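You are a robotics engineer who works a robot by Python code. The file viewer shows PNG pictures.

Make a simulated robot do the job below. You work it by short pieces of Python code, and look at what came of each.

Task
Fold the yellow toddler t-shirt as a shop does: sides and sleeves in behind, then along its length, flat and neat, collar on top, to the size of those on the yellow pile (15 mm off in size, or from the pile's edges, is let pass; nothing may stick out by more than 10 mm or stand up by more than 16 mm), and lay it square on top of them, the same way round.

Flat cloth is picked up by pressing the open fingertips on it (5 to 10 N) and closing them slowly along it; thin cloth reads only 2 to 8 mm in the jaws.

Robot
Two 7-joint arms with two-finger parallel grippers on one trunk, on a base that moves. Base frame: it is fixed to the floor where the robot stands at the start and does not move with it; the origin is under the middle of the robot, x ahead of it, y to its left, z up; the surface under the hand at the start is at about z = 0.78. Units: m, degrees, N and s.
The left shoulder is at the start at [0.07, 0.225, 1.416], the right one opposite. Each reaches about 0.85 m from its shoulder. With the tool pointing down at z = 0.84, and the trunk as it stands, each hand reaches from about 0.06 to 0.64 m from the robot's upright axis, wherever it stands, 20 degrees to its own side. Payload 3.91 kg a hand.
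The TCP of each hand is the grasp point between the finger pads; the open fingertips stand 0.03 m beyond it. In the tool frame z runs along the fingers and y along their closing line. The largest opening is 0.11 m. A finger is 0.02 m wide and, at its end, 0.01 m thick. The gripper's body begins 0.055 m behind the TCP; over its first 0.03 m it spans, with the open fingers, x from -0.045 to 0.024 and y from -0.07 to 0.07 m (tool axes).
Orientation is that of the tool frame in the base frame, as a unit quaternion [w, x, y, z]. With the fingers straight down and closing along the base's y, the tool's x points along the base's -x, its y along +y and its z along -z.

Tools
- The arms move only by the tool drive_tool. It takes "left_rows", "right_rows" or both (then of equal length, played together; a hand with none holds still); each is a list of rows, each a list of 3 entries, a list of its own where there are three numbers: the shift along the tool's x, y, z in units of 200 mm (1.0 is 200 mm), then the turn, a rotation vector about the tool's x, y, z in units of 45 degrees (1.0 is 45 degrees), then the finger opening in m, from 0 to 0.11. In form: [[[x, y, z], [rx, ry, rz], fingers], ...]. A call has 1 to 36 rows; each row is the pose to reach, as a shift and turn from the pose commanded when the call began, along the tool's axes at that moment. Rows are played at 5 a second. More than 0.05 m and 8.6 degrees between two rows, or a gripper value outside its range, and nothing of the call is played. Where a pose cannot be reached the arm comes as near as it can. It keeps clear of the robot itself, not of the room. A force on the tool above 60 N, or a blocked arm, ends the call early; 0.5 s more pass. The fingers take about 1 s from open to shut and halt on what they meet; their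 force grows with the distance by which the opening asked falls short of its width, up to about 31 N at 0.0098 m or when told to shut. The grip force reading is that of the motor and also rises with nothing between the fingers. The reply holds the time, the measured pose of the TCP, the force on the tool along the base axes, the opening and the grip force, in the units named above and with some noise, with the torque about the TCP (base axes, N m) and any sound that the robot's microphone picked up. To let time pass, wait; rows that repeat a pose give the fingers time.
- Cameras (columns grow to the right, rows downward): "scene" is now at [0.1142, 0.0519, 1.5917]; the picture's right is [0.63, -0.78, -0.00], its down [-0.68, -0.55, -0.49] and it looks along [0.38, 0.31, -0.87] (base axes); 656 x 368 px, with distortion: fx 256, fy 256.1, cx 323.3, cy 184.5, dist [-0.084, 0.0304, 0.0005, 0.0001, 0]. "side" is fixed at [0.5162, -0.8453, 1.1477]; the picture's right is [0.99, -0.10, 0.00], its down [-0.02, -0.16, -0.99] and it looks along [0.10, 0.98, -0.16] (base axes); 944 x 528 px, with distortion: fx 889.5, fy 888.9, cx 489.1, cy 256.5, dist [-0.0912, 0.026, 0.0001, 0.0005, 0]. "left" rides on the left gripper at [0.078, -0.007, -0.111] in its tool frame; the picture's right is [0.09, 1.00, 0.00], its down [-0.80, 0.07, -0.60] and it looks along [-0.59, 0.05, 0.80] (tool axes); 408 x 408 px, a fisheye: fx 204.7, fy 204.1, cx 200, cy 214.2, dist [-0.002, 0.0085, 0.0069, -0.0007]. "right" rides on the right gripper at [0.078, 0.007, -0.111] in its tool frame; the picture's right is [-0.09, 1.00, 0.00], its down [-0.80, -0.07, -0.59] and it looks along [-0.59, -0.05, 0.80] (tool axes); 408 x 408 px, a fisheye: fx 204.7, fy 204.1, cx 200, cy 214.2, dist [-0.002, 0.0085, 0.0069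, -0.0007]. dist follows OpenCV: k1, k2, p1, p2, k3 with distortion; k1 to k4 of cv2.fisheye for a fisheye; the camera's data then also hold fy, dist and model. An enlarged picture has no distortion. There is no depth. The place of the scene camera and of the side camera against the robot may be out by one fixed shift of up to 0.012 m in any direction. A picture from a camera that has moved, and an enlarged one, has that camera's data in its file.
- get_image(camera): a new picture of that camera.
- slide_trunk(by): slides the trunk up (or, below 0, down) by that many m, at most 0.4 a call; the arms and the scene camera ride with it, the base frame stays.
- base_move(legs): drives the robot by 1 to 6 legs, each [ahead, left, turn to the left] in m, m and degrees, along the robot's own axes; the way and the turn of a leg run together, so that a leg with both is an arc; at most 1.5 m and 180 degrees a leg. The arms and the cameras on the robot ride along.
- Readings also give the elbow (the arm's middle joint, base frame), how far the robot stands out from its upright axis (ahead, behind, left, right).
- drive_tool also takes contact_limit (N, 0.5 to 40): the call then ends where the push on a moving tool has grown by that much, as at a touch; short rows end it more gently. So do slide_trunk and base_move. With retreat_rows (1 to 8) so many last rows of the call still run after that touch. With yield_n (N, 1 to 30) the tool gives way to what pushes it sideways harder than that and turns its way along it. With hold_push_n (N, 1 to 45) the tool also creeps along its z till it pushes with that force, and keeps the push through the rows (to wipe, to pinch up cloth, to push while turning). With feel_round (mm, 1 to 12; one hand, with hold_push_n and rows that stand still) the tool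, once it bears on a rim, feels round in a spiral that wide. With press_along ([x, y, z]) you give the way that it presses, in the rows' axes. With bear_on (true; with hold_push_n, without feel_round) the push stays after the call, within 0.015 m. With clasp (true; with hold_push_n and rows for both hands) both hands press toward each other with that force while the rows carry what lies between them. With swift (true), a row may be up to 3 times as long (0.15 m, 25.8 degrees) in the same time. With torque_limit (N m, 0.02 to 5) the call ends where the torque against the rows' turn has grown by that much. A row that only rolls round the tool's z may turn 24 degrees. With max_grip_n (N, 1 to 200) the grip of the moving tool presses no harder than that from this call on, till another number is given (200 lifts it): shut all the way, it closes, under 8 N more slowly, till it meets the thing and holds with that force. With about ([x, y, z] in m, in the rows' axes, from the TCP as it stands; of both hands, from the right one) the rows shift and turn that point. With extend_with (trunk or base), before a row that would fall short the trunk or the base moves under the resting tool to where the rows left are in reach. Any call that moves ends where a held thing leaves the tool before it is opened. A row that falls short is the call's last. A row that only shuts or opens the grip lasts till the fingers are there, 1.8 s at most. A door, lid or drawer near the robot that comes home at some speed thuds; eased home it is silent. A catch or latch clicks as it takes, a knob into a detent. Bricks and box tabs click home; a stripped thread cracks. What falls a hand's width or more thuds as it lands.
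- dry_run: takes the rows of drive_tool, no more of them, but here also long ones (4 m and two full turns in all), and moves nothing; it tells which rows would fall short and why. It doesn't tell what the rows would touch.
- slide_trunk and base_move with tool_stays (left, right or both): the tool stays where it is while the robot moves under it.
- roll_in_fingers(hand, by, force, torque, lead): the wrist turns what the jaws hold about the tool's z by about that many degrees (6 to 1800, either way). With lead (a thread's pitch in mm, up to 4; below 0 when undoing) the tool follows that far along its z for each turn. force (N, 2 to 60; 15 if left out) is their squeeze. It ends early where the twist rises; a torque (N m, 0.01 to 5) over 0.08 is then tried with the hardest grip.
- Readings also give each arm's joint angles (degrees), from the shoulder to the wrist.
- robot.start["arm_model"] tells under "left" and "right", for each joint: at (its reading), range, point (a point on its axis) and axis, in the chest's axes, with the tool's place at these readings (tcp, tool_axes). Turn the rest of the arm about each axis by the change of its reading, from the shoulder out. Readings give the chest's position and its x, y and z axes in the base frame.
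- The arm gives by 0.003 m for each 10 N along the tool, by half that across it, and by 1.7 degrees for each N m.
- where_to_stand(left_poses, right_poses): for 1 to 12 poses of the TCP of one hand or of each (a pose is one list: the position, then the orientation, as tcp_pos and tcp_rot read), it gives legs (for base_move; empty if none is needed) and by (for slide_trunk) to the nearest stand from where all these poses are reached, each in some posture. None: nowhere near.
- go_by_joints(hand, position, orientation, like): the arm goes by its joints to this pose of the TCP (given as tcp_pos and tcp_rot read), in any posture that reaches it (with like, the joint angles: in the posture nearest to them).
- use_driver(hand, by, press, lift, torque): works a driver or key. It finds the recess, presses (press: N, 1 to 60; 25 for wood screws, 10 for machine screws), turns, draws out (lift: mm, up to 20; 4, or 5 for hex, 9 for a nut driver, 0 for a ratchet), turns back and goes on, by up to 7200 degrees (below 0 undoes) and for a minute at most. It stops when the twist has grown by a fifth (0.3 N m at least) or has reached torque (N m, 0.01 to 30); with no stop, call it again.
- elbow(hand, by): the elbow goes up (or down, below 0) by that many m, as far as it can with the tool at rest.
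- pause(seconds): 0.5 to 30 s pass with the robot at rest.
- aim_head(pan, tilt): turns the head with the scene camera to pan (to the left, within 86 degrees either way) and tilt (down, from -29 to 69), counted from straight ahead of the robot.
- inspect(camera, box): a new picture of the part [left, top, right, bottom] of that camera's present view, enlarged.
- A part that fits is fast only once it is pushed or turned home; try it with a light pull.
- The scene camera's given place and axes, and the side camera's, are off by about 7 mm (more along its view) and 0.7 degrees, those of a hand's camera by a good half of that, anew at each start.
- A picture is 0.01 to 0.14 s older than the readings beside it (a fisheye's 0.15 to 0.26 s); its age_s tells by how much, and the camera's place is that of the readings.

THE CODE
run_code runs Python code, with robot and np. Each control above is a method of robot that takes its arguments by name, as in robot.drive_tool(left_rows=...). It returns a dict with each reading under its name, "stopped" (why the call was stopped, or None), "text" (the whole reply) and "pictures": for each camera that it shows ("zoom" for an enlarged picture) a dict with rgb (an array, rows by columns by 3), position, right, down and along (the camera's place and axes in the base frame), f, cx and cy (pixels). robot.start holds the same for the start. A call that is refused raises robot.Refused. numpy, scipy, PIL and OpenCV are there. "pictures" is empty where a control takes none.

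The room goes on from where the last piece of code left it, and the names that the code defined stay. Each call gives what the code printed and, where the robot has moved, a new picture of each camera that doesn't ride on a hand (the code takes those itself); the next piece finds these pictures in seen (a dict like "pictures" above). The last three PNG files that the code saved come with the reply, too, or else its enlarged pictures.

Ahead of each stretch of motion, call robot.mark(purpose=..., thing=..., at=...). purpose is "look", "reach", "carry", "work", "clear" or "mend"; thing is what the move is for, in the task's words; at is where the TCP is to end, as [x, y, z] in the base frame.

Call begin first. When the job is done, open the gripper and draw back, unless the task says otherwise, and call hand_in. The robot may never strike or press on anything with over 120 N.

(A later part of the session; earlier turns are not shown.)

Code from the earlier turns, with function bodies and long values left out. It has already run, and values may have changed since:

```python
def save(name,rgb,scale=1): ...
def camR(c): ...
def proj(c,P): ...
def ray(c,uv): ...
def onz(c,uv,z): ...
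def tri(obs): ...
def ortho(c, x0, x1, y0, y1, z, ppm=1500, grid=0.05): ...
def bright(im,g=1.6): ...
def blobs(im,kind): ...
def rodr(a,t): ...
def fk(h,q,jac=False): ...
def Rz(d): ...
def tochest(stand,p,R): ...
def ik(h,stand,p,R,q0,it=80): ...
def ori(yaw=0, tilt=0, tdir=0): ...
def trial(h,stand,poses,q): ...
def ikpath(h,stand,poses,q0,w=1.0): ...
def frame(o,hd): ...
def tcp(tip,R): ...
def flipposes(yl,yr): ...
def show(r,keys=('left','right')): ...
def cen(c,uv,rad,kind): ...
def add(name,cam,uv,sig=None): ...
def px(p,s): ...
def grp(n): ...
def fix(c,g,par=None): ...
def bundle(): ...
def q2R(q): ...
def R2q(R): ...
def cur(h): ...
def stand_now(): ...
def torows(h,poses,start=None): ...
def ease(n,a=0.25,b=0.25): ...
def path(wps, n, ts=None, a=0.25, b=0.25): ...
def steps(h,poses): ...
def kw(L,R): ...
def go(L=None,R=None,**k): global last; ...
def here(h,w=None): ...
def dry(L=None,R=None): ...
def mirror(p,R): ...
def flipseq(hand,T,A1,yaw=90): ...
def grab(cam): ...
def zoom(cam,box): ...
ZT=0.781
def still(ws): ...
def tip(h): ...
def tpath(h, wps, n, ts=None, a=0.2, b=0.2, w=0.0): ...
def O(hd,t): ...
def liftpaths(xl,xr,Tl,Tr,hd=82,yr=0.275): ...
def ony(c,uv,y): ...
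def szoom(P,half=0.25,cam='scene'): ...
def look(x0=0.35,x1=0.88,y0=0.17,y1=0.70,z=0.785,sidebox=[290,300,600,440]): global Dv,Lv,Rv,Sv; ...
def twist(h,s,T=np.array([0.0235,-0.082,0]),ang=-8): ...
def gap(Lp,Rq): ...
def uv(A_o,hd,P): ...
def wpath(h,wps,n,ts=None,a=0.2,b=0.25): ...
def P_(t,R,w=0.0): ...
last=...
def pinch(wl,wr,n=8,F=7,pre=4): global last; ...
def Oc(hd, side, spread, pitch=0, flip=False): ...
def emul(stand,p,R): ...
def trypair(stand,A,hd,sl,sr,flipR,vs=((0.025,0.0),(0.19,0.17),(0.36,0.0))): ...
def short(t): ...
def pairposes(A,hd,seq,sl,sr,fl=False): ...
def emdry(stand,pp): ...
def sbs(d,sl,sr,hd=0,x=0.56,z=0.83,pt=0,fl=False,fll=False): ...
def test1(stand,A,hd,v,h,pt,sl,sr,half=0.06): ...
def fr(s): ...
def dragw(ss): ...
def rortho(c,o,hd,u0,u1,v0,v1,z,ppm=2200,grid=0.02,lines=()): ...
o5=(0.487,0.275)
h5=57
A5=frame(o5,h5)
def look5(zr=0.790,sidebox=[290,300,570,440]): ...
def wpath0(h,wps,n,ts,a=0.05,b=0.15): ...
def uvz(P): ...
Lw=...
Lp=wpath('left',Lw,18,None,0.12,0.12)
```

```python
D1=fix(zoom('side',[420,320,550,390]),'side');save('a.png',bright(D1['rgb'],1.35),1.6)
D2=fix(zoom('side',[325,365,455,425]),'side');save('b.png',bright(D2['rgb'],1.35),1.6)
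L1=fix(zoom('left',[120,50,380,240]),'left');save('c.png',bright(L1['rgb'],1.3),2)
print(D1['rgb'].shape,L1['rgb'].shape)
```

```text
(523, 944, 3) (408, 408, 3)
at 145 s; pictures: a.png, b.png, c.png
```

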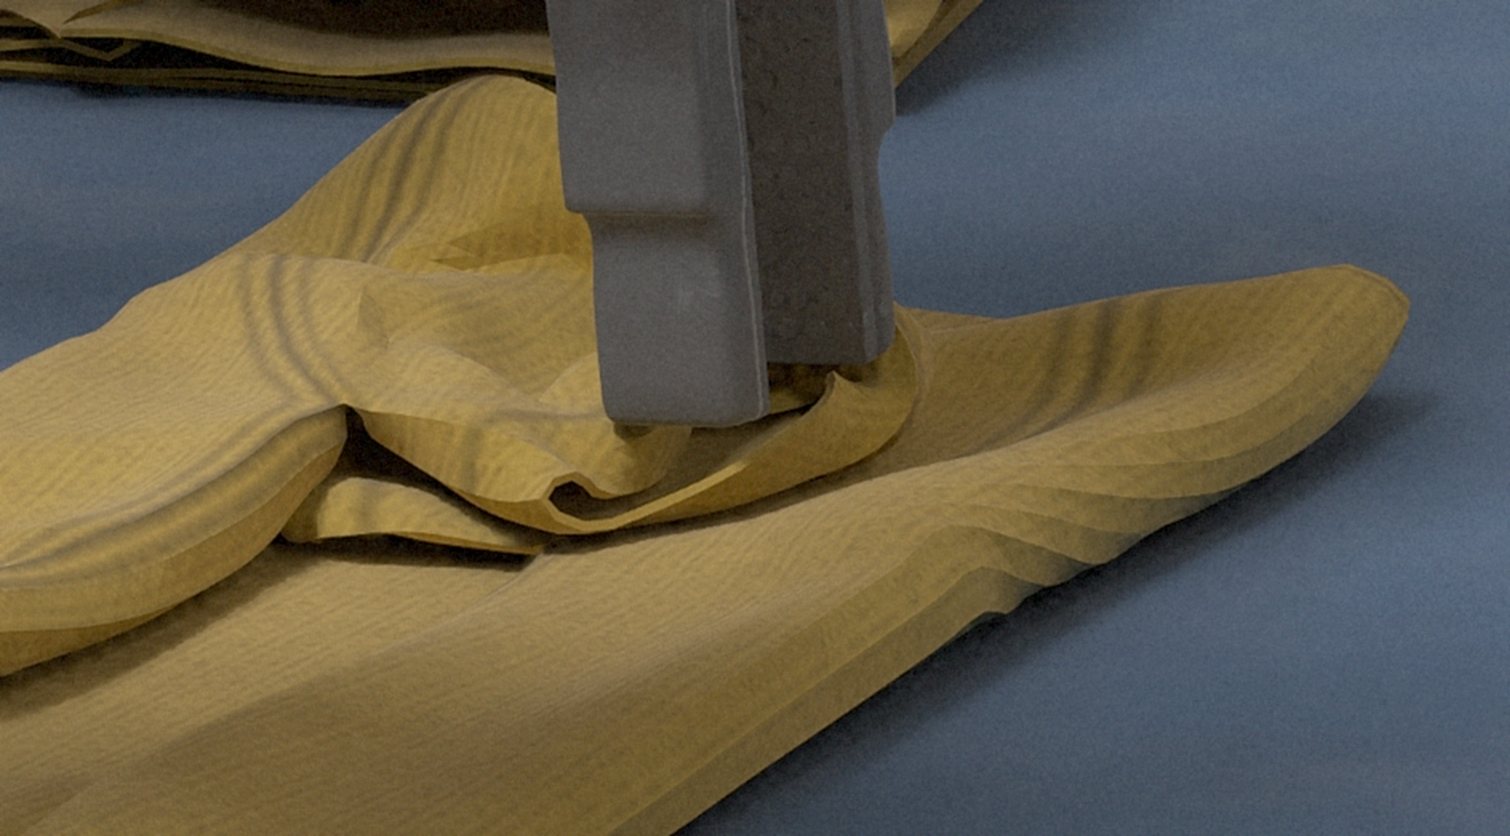

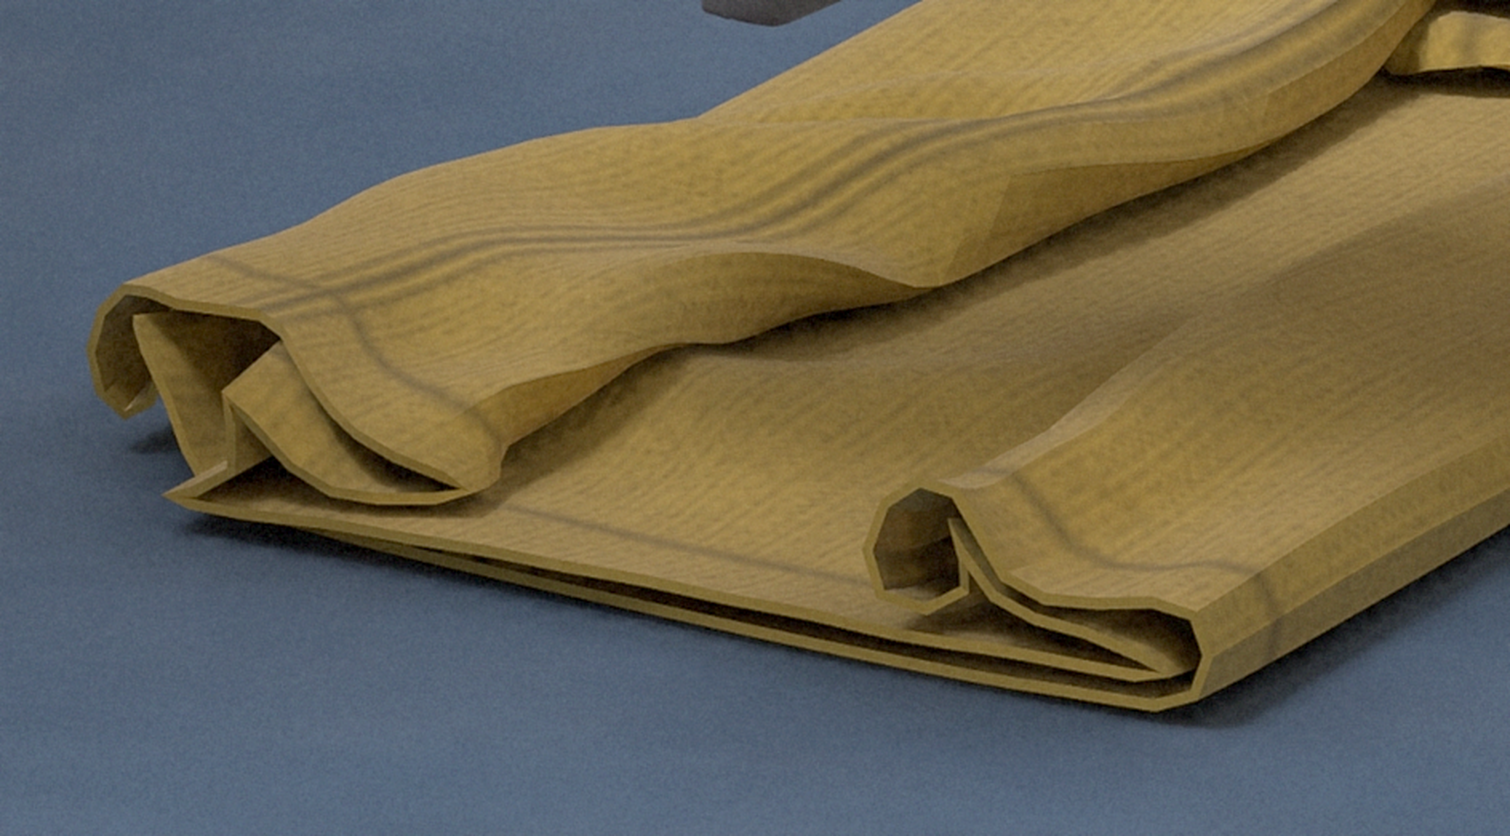

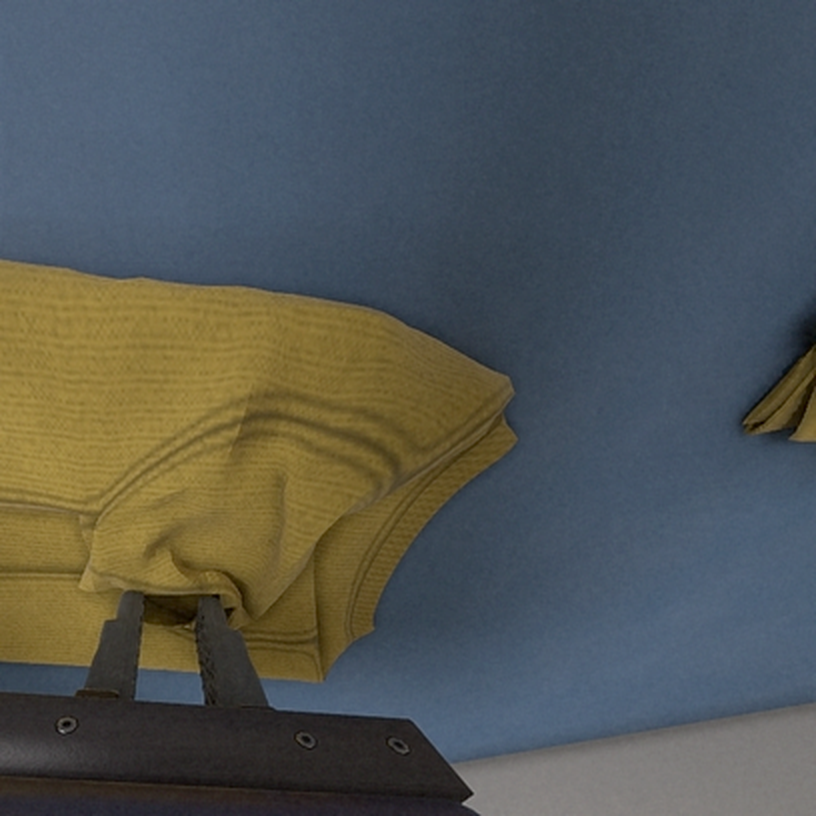

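```python
Rl=Oc(57,-1,6)
L=wpath('left',[(A5(0.045,0.262,ZT+0.018),Rl,0.026),(A5(0.060,0.262,ZT+0.017),Rl,0.026)],5,None)
r=dry(L,None)
robot.mark(purpose='work',thing='near sleeve of the yellow t-shirt',at=[float(x) for x in L[-1][0]])
if 'every row' in r['text']: go(L,None)
look5()
D1=fix(zoom('side',[420,320,550,390]),'side');save('b.png',bright(D1['rgb'],1.35),1.6)
```

```text
steps (np.float64(0.0075), np.float64(0.2)) None | every row is in reach
t 146.3 stopped: None
left pos [0.6776 0.4631 0.8282] rot [ 0.052  0.284  0.957 -0.015] F [-1.4, 0.1, 0.3] w 0.0262 g 0.0 q [21.4, -6.0, -6.6, 70.4, 10.8, -86.4, -35.7]
right pos [0.5004 0.2872 0.8806] rot [-0.035 -0.479  0.875  0.063] F [-1.4, -0.6, -0.2] w 0.0274 g 0.0 q [78.8, 21.0, -105.0, 94.5, -69.4, -4.1, 105.4]
base [0.1013, 0.3184, -0.0] chest [0.1073, 0.3204, 1.2958]
at 149 s; pictures: scene, side, c.png, a.png, b.png
```

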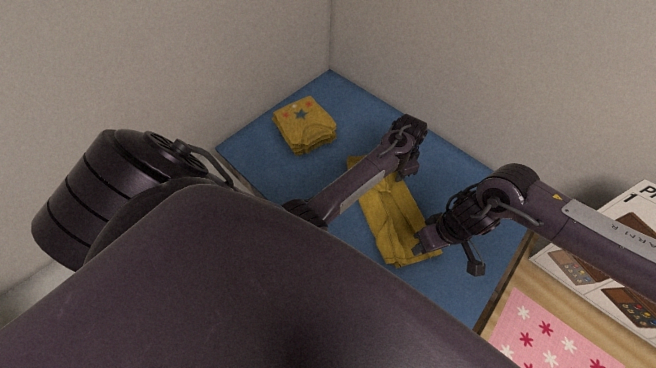

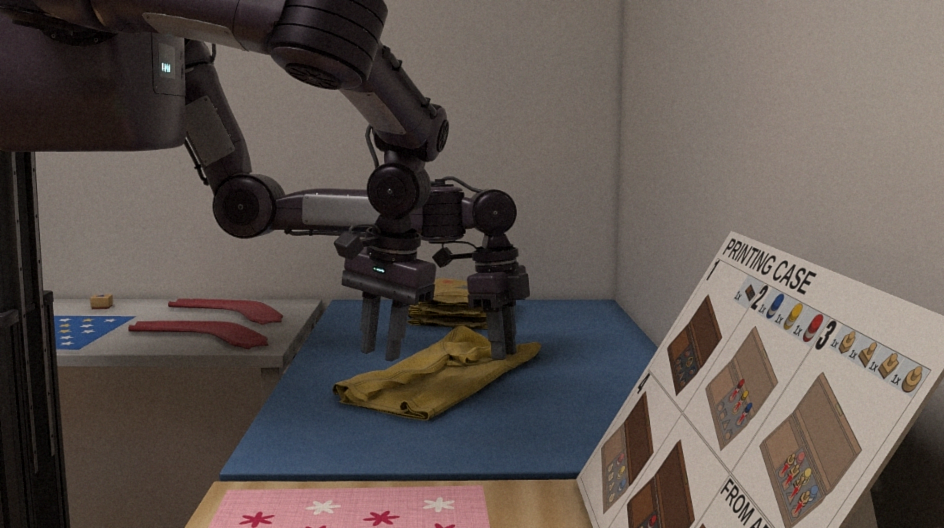

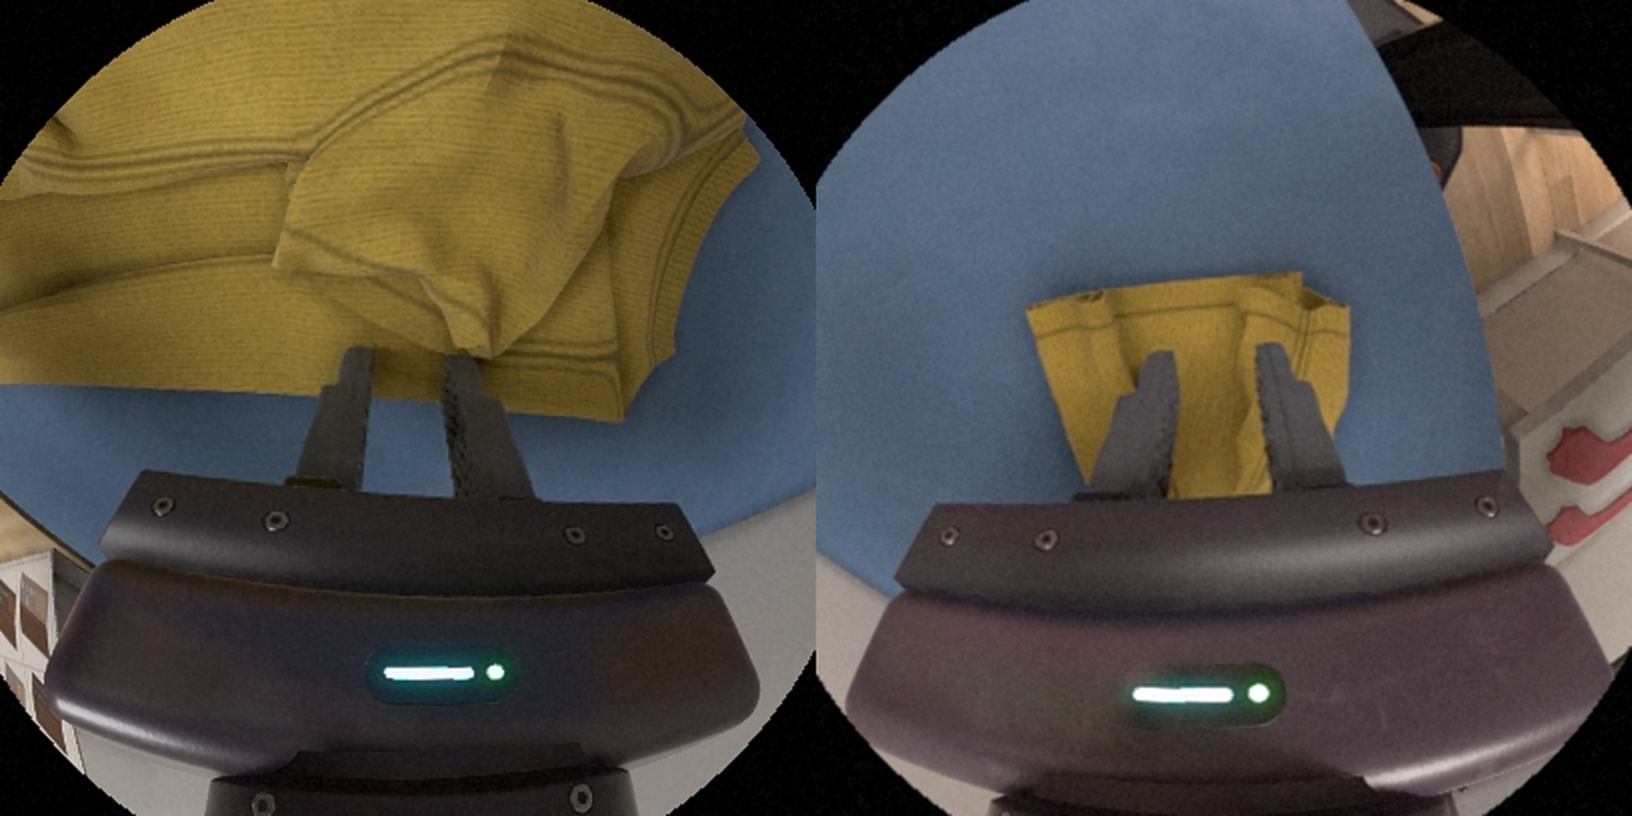

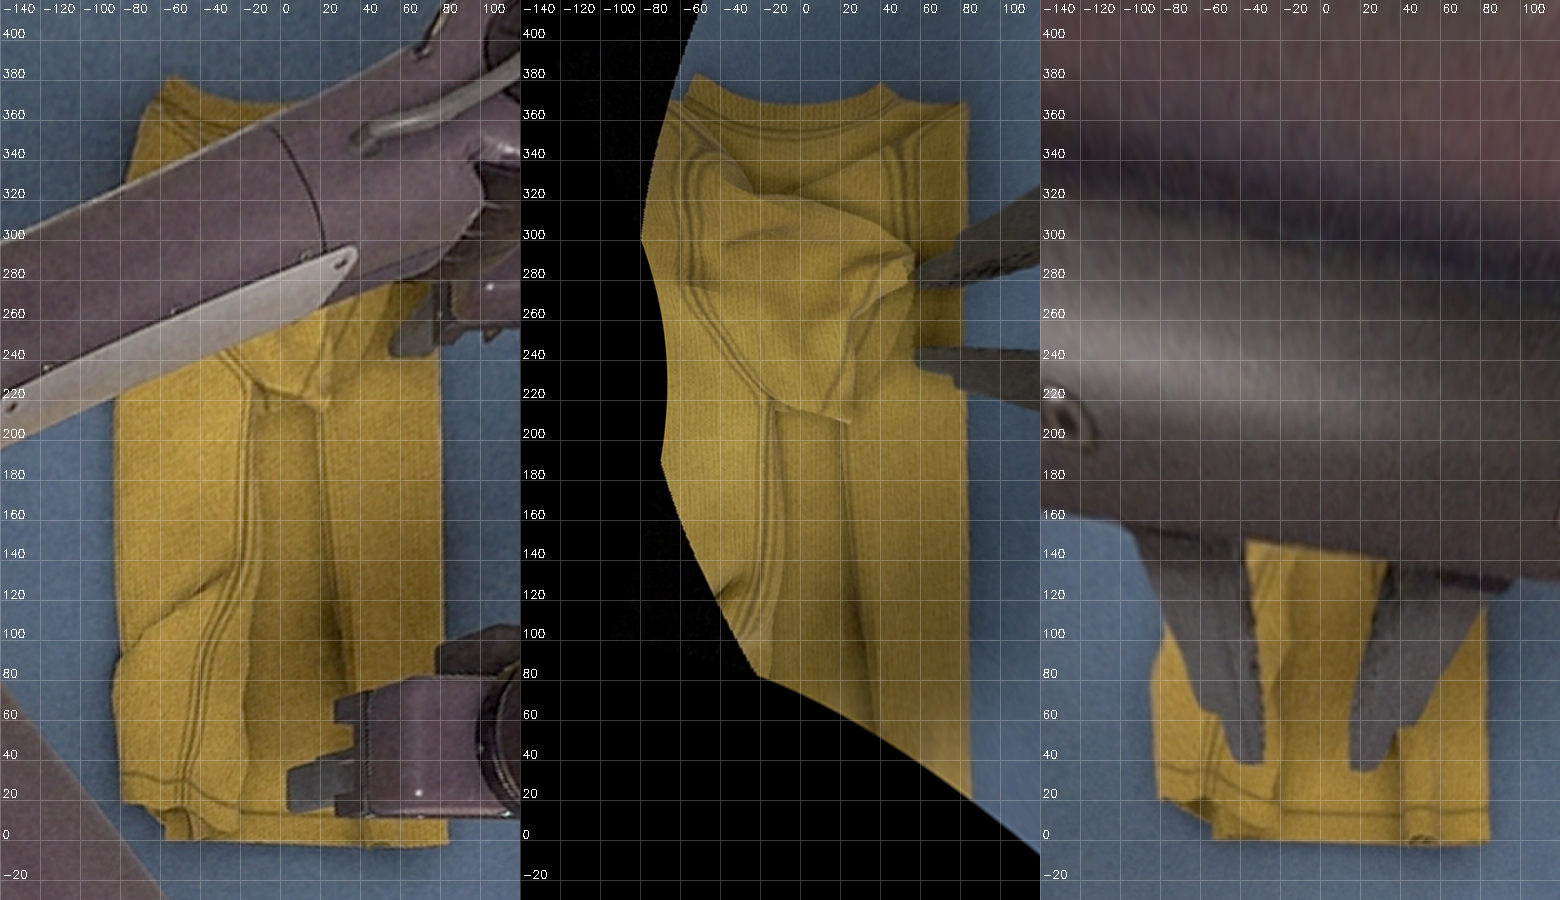

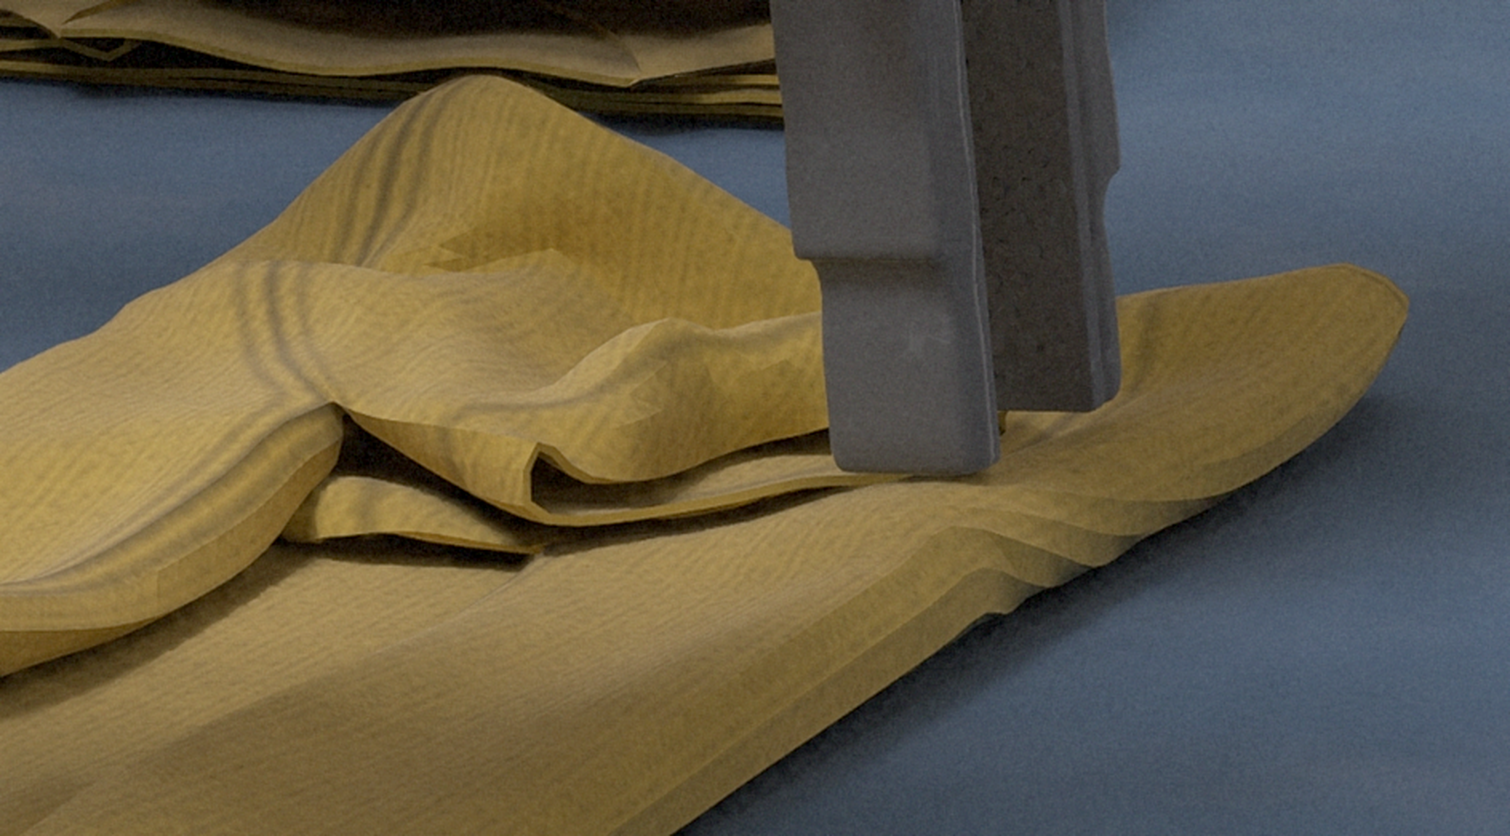

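```python
print(uv(o5,h5,tip('right')),tip('right')[2]-ZT)
for hd,t in((57.5,-8),(57.5,0),(57.5,-4)):
    Rr=O(hd,t)
    Rq=wpath('right',[(A5(-0.050,0.018,ZT+0.045),Rr,0.018),(A5(-0.056,0.018,ZT+0.010),Rr,0.018)],8,None)
    dry(None,Rq)
```

```text
[0.0003 0.0175] 0.0699115589946614
steps None (np.float64(0.0165), np.float64(0.1)) | every row is in reach
steps None (np.float64(0.0175), np.float64(2.0)) | every row is in reach
steps None (np.float64(0.017), np.float64(1.0)) | every row is in reach
at 149 s; pictures: scene, side
```

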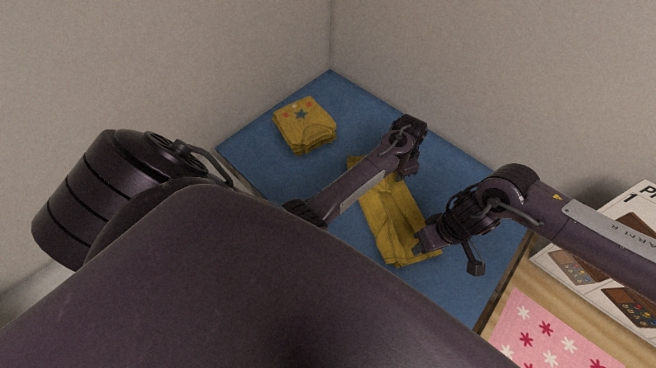

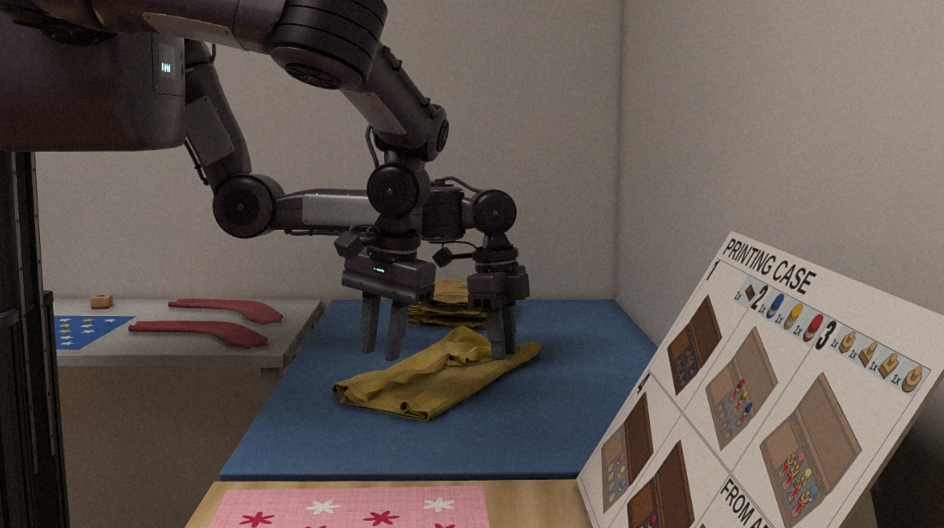

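```python
Rl=Oc(57,-1,4);Rr=O(57.5,-2)
L=wpath('left',[(A5(0.052,0.262,ZT+0.045),Rl,0.022),(A5(-0.020,0.266,ZT+0.052),Rl,0.018),(A5(-0.030,0.270,ZT+0.027),Rl,0.018)],11,None)
Rq=wpath('right',[(A5(-0.058,0.028,ZT+0.042),Rr,0.013),(A5(-0.058,0.028,ZT+0.007),Rr,0.013)],11,[0,0.5,1])
r=dry(L,Rq);gap(L,Rq)
robot.mark(purpose='work',thing='bulges of the yellow t-shirt',at=[float(x) for x in Rq[-1][0]])
if 'every row' in r['text']: go(L,Rq)
look5()
```

```text
steps (np.float64(0.0175), np.float64(0.9)) (np.float64(0.0181), np.float64(1.4)) | every row is in reach
[0.256 0.254 0.254 0.253 0.249 0.244 0.242 0.243 0.244 0.244 0.244]
t 151.8 stopped: None
left pos [0.6069 0.5199 0.8372] rot [ 0.032  0.284  0.958 -0.01 ] F [-1.4, 0.2, 1.8] w 0.0192 g 0.1 q [8.2, -1.8, -3.3, 89.3, 9.6, -94.0, -39.2]
right pos [0.4542 0.3299 0.818 ] rot [-0.005 -0.479  0.877  0.015] F [0.4, -1.4, 1.4] w 0.0127 g 0.1 q [71.1, 10.7, -110.0, 91.5, -65.7, -17.9, 112.5]
base [0.1013, 0.3184, -0.0] chest [0.1066, 0.3211, 1.2958]
at 152 s; pictures: scene, side, b.png, c.png, a.png
```

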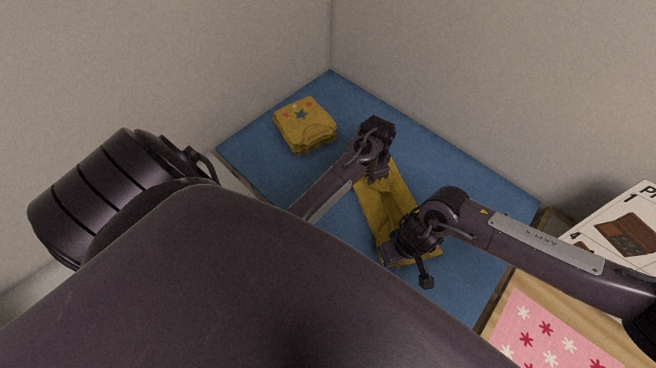

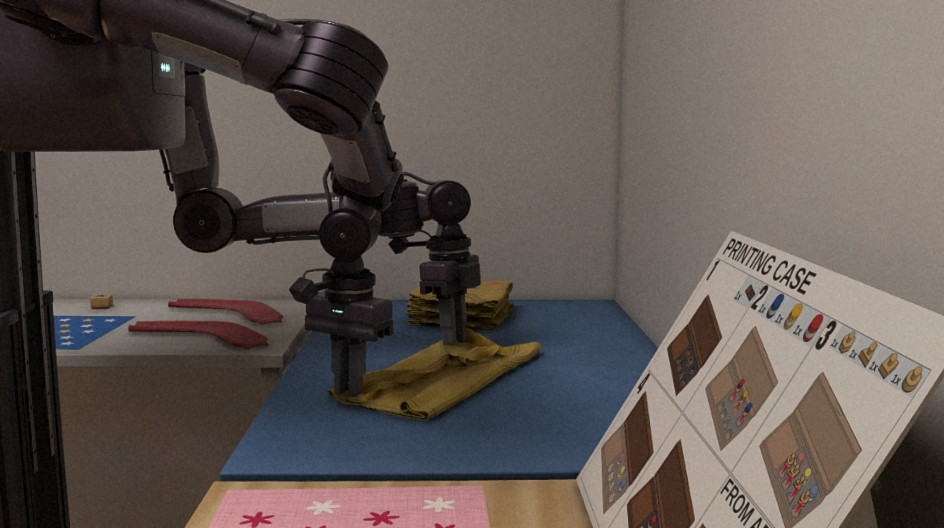

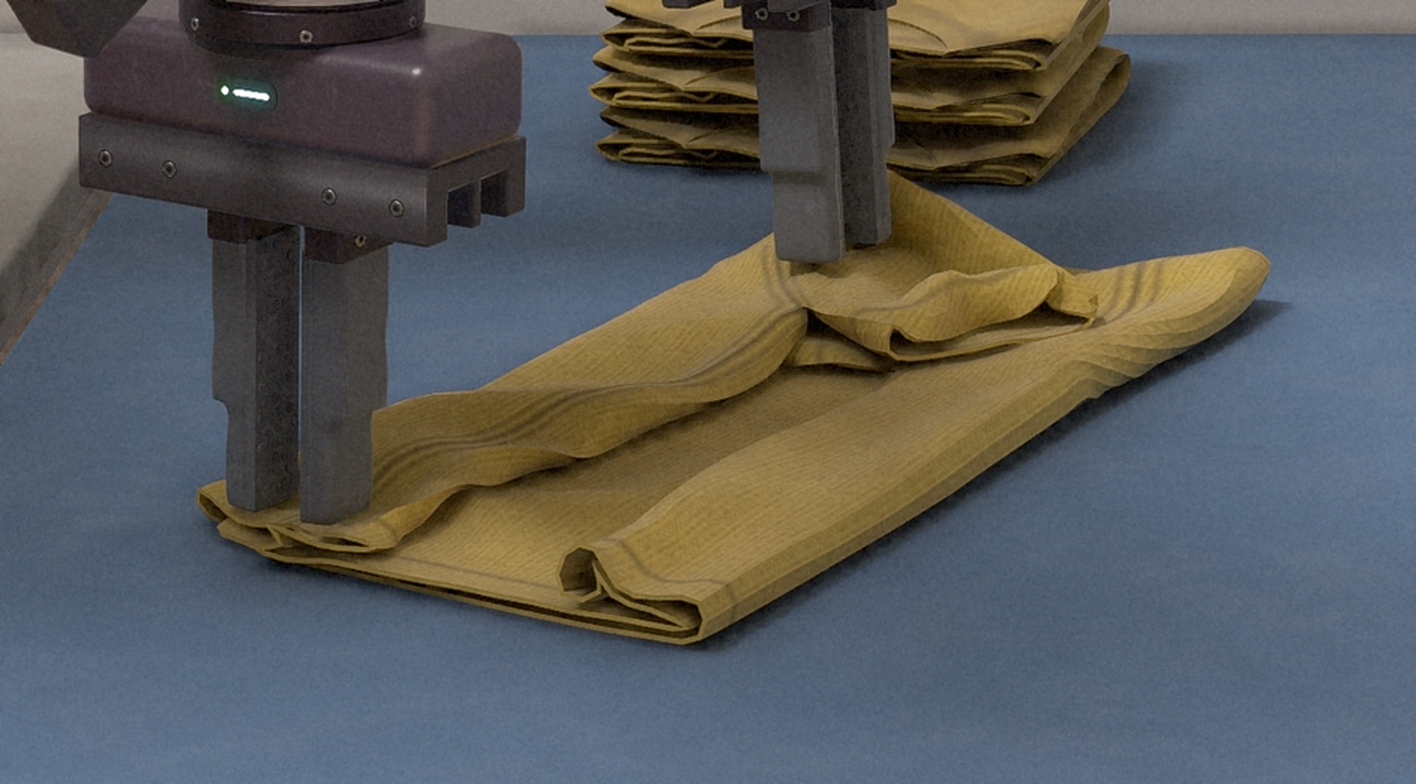

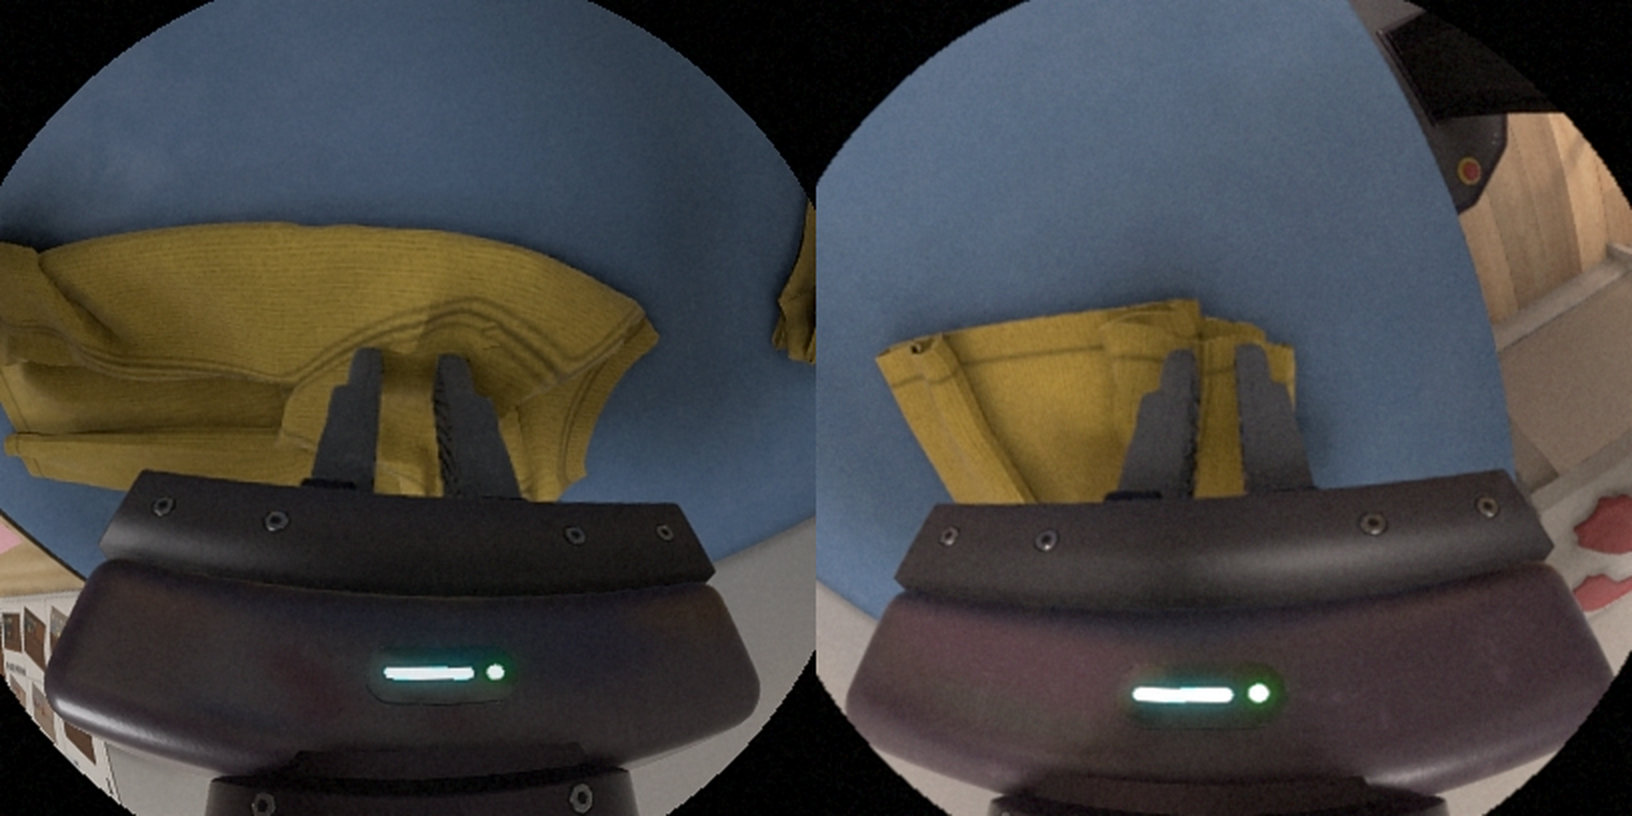

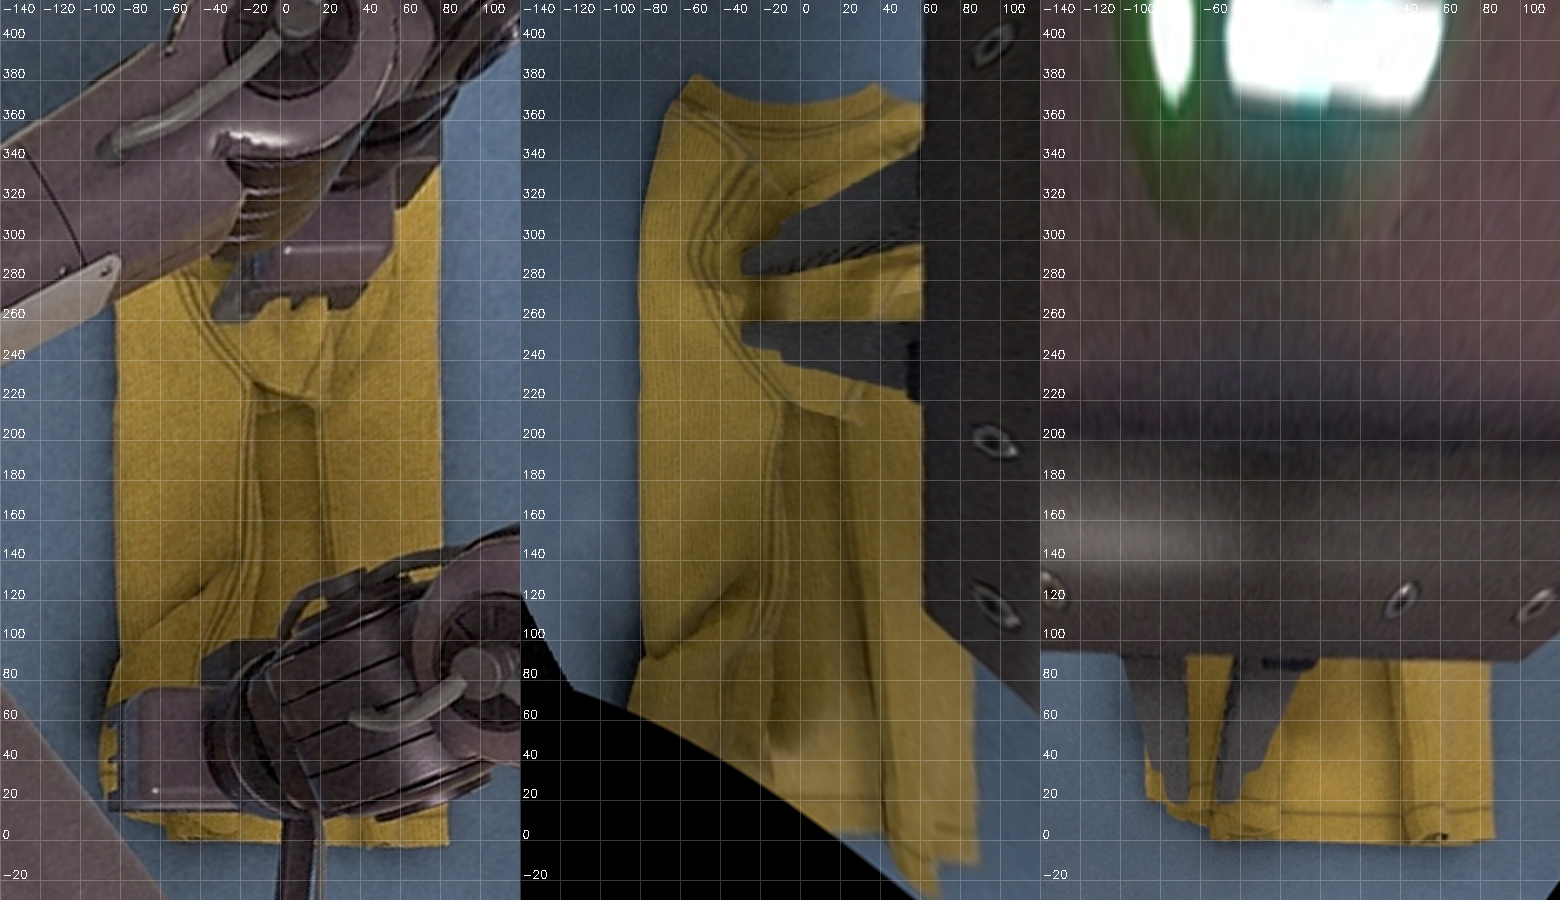

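```python
L=wpath('left',[(A5(-0.031,0.292,ZT+0.023),Rl,0.018),(A5(-0.033,0.318,ZT+0.018),Rl,0.018),(A5(-0.034,0.326,ZT+0.007),Rl,0.018)],9,None)
Rq=wpath('right',[(A5(-0.058,0.028,ZT+0.0045),Rr,0.0127)],9,None)
r=dry(L,Rq)
robot.mark(purpose='work',thing='near sleeve of the yellow t-shirt',at=[float(x) for x in L[-1][0]])
if 'every row' in r['text']: go(L,Rq)
look5()
```

```text
steps (np.float64(0.0087), np.float64(0.1)) (np.float64(0.0003), np.float64(0.1)) | every row is in reach
t 154.2 stopped: None
left pos [0.6346 0.5679 0.8188] rot [ 0.036  0.284  0.958 -0.011] F [-0.5, -1.3, 1.1] w 0.018 g 0.2 q [13.5, -1.5, 4.7, 80.2, 6.5, -89.9, -43.9]
right pos [0.455  0.3299 0.8162] rot [-0.011 -0.482  0.876  0.017] F [-1.9, -1.2, 1.6] w 0.0127 g 0.1 q [70.9, 10.5, -110.0, 90.5, -65.8, -17.0, 111.5]
base [0.1013, 0.3184, -0.0] chest [0.1063, 0.3212, 1.2959]
at 154 s; pictures: scene, side, b.png, c.png, a.png
```

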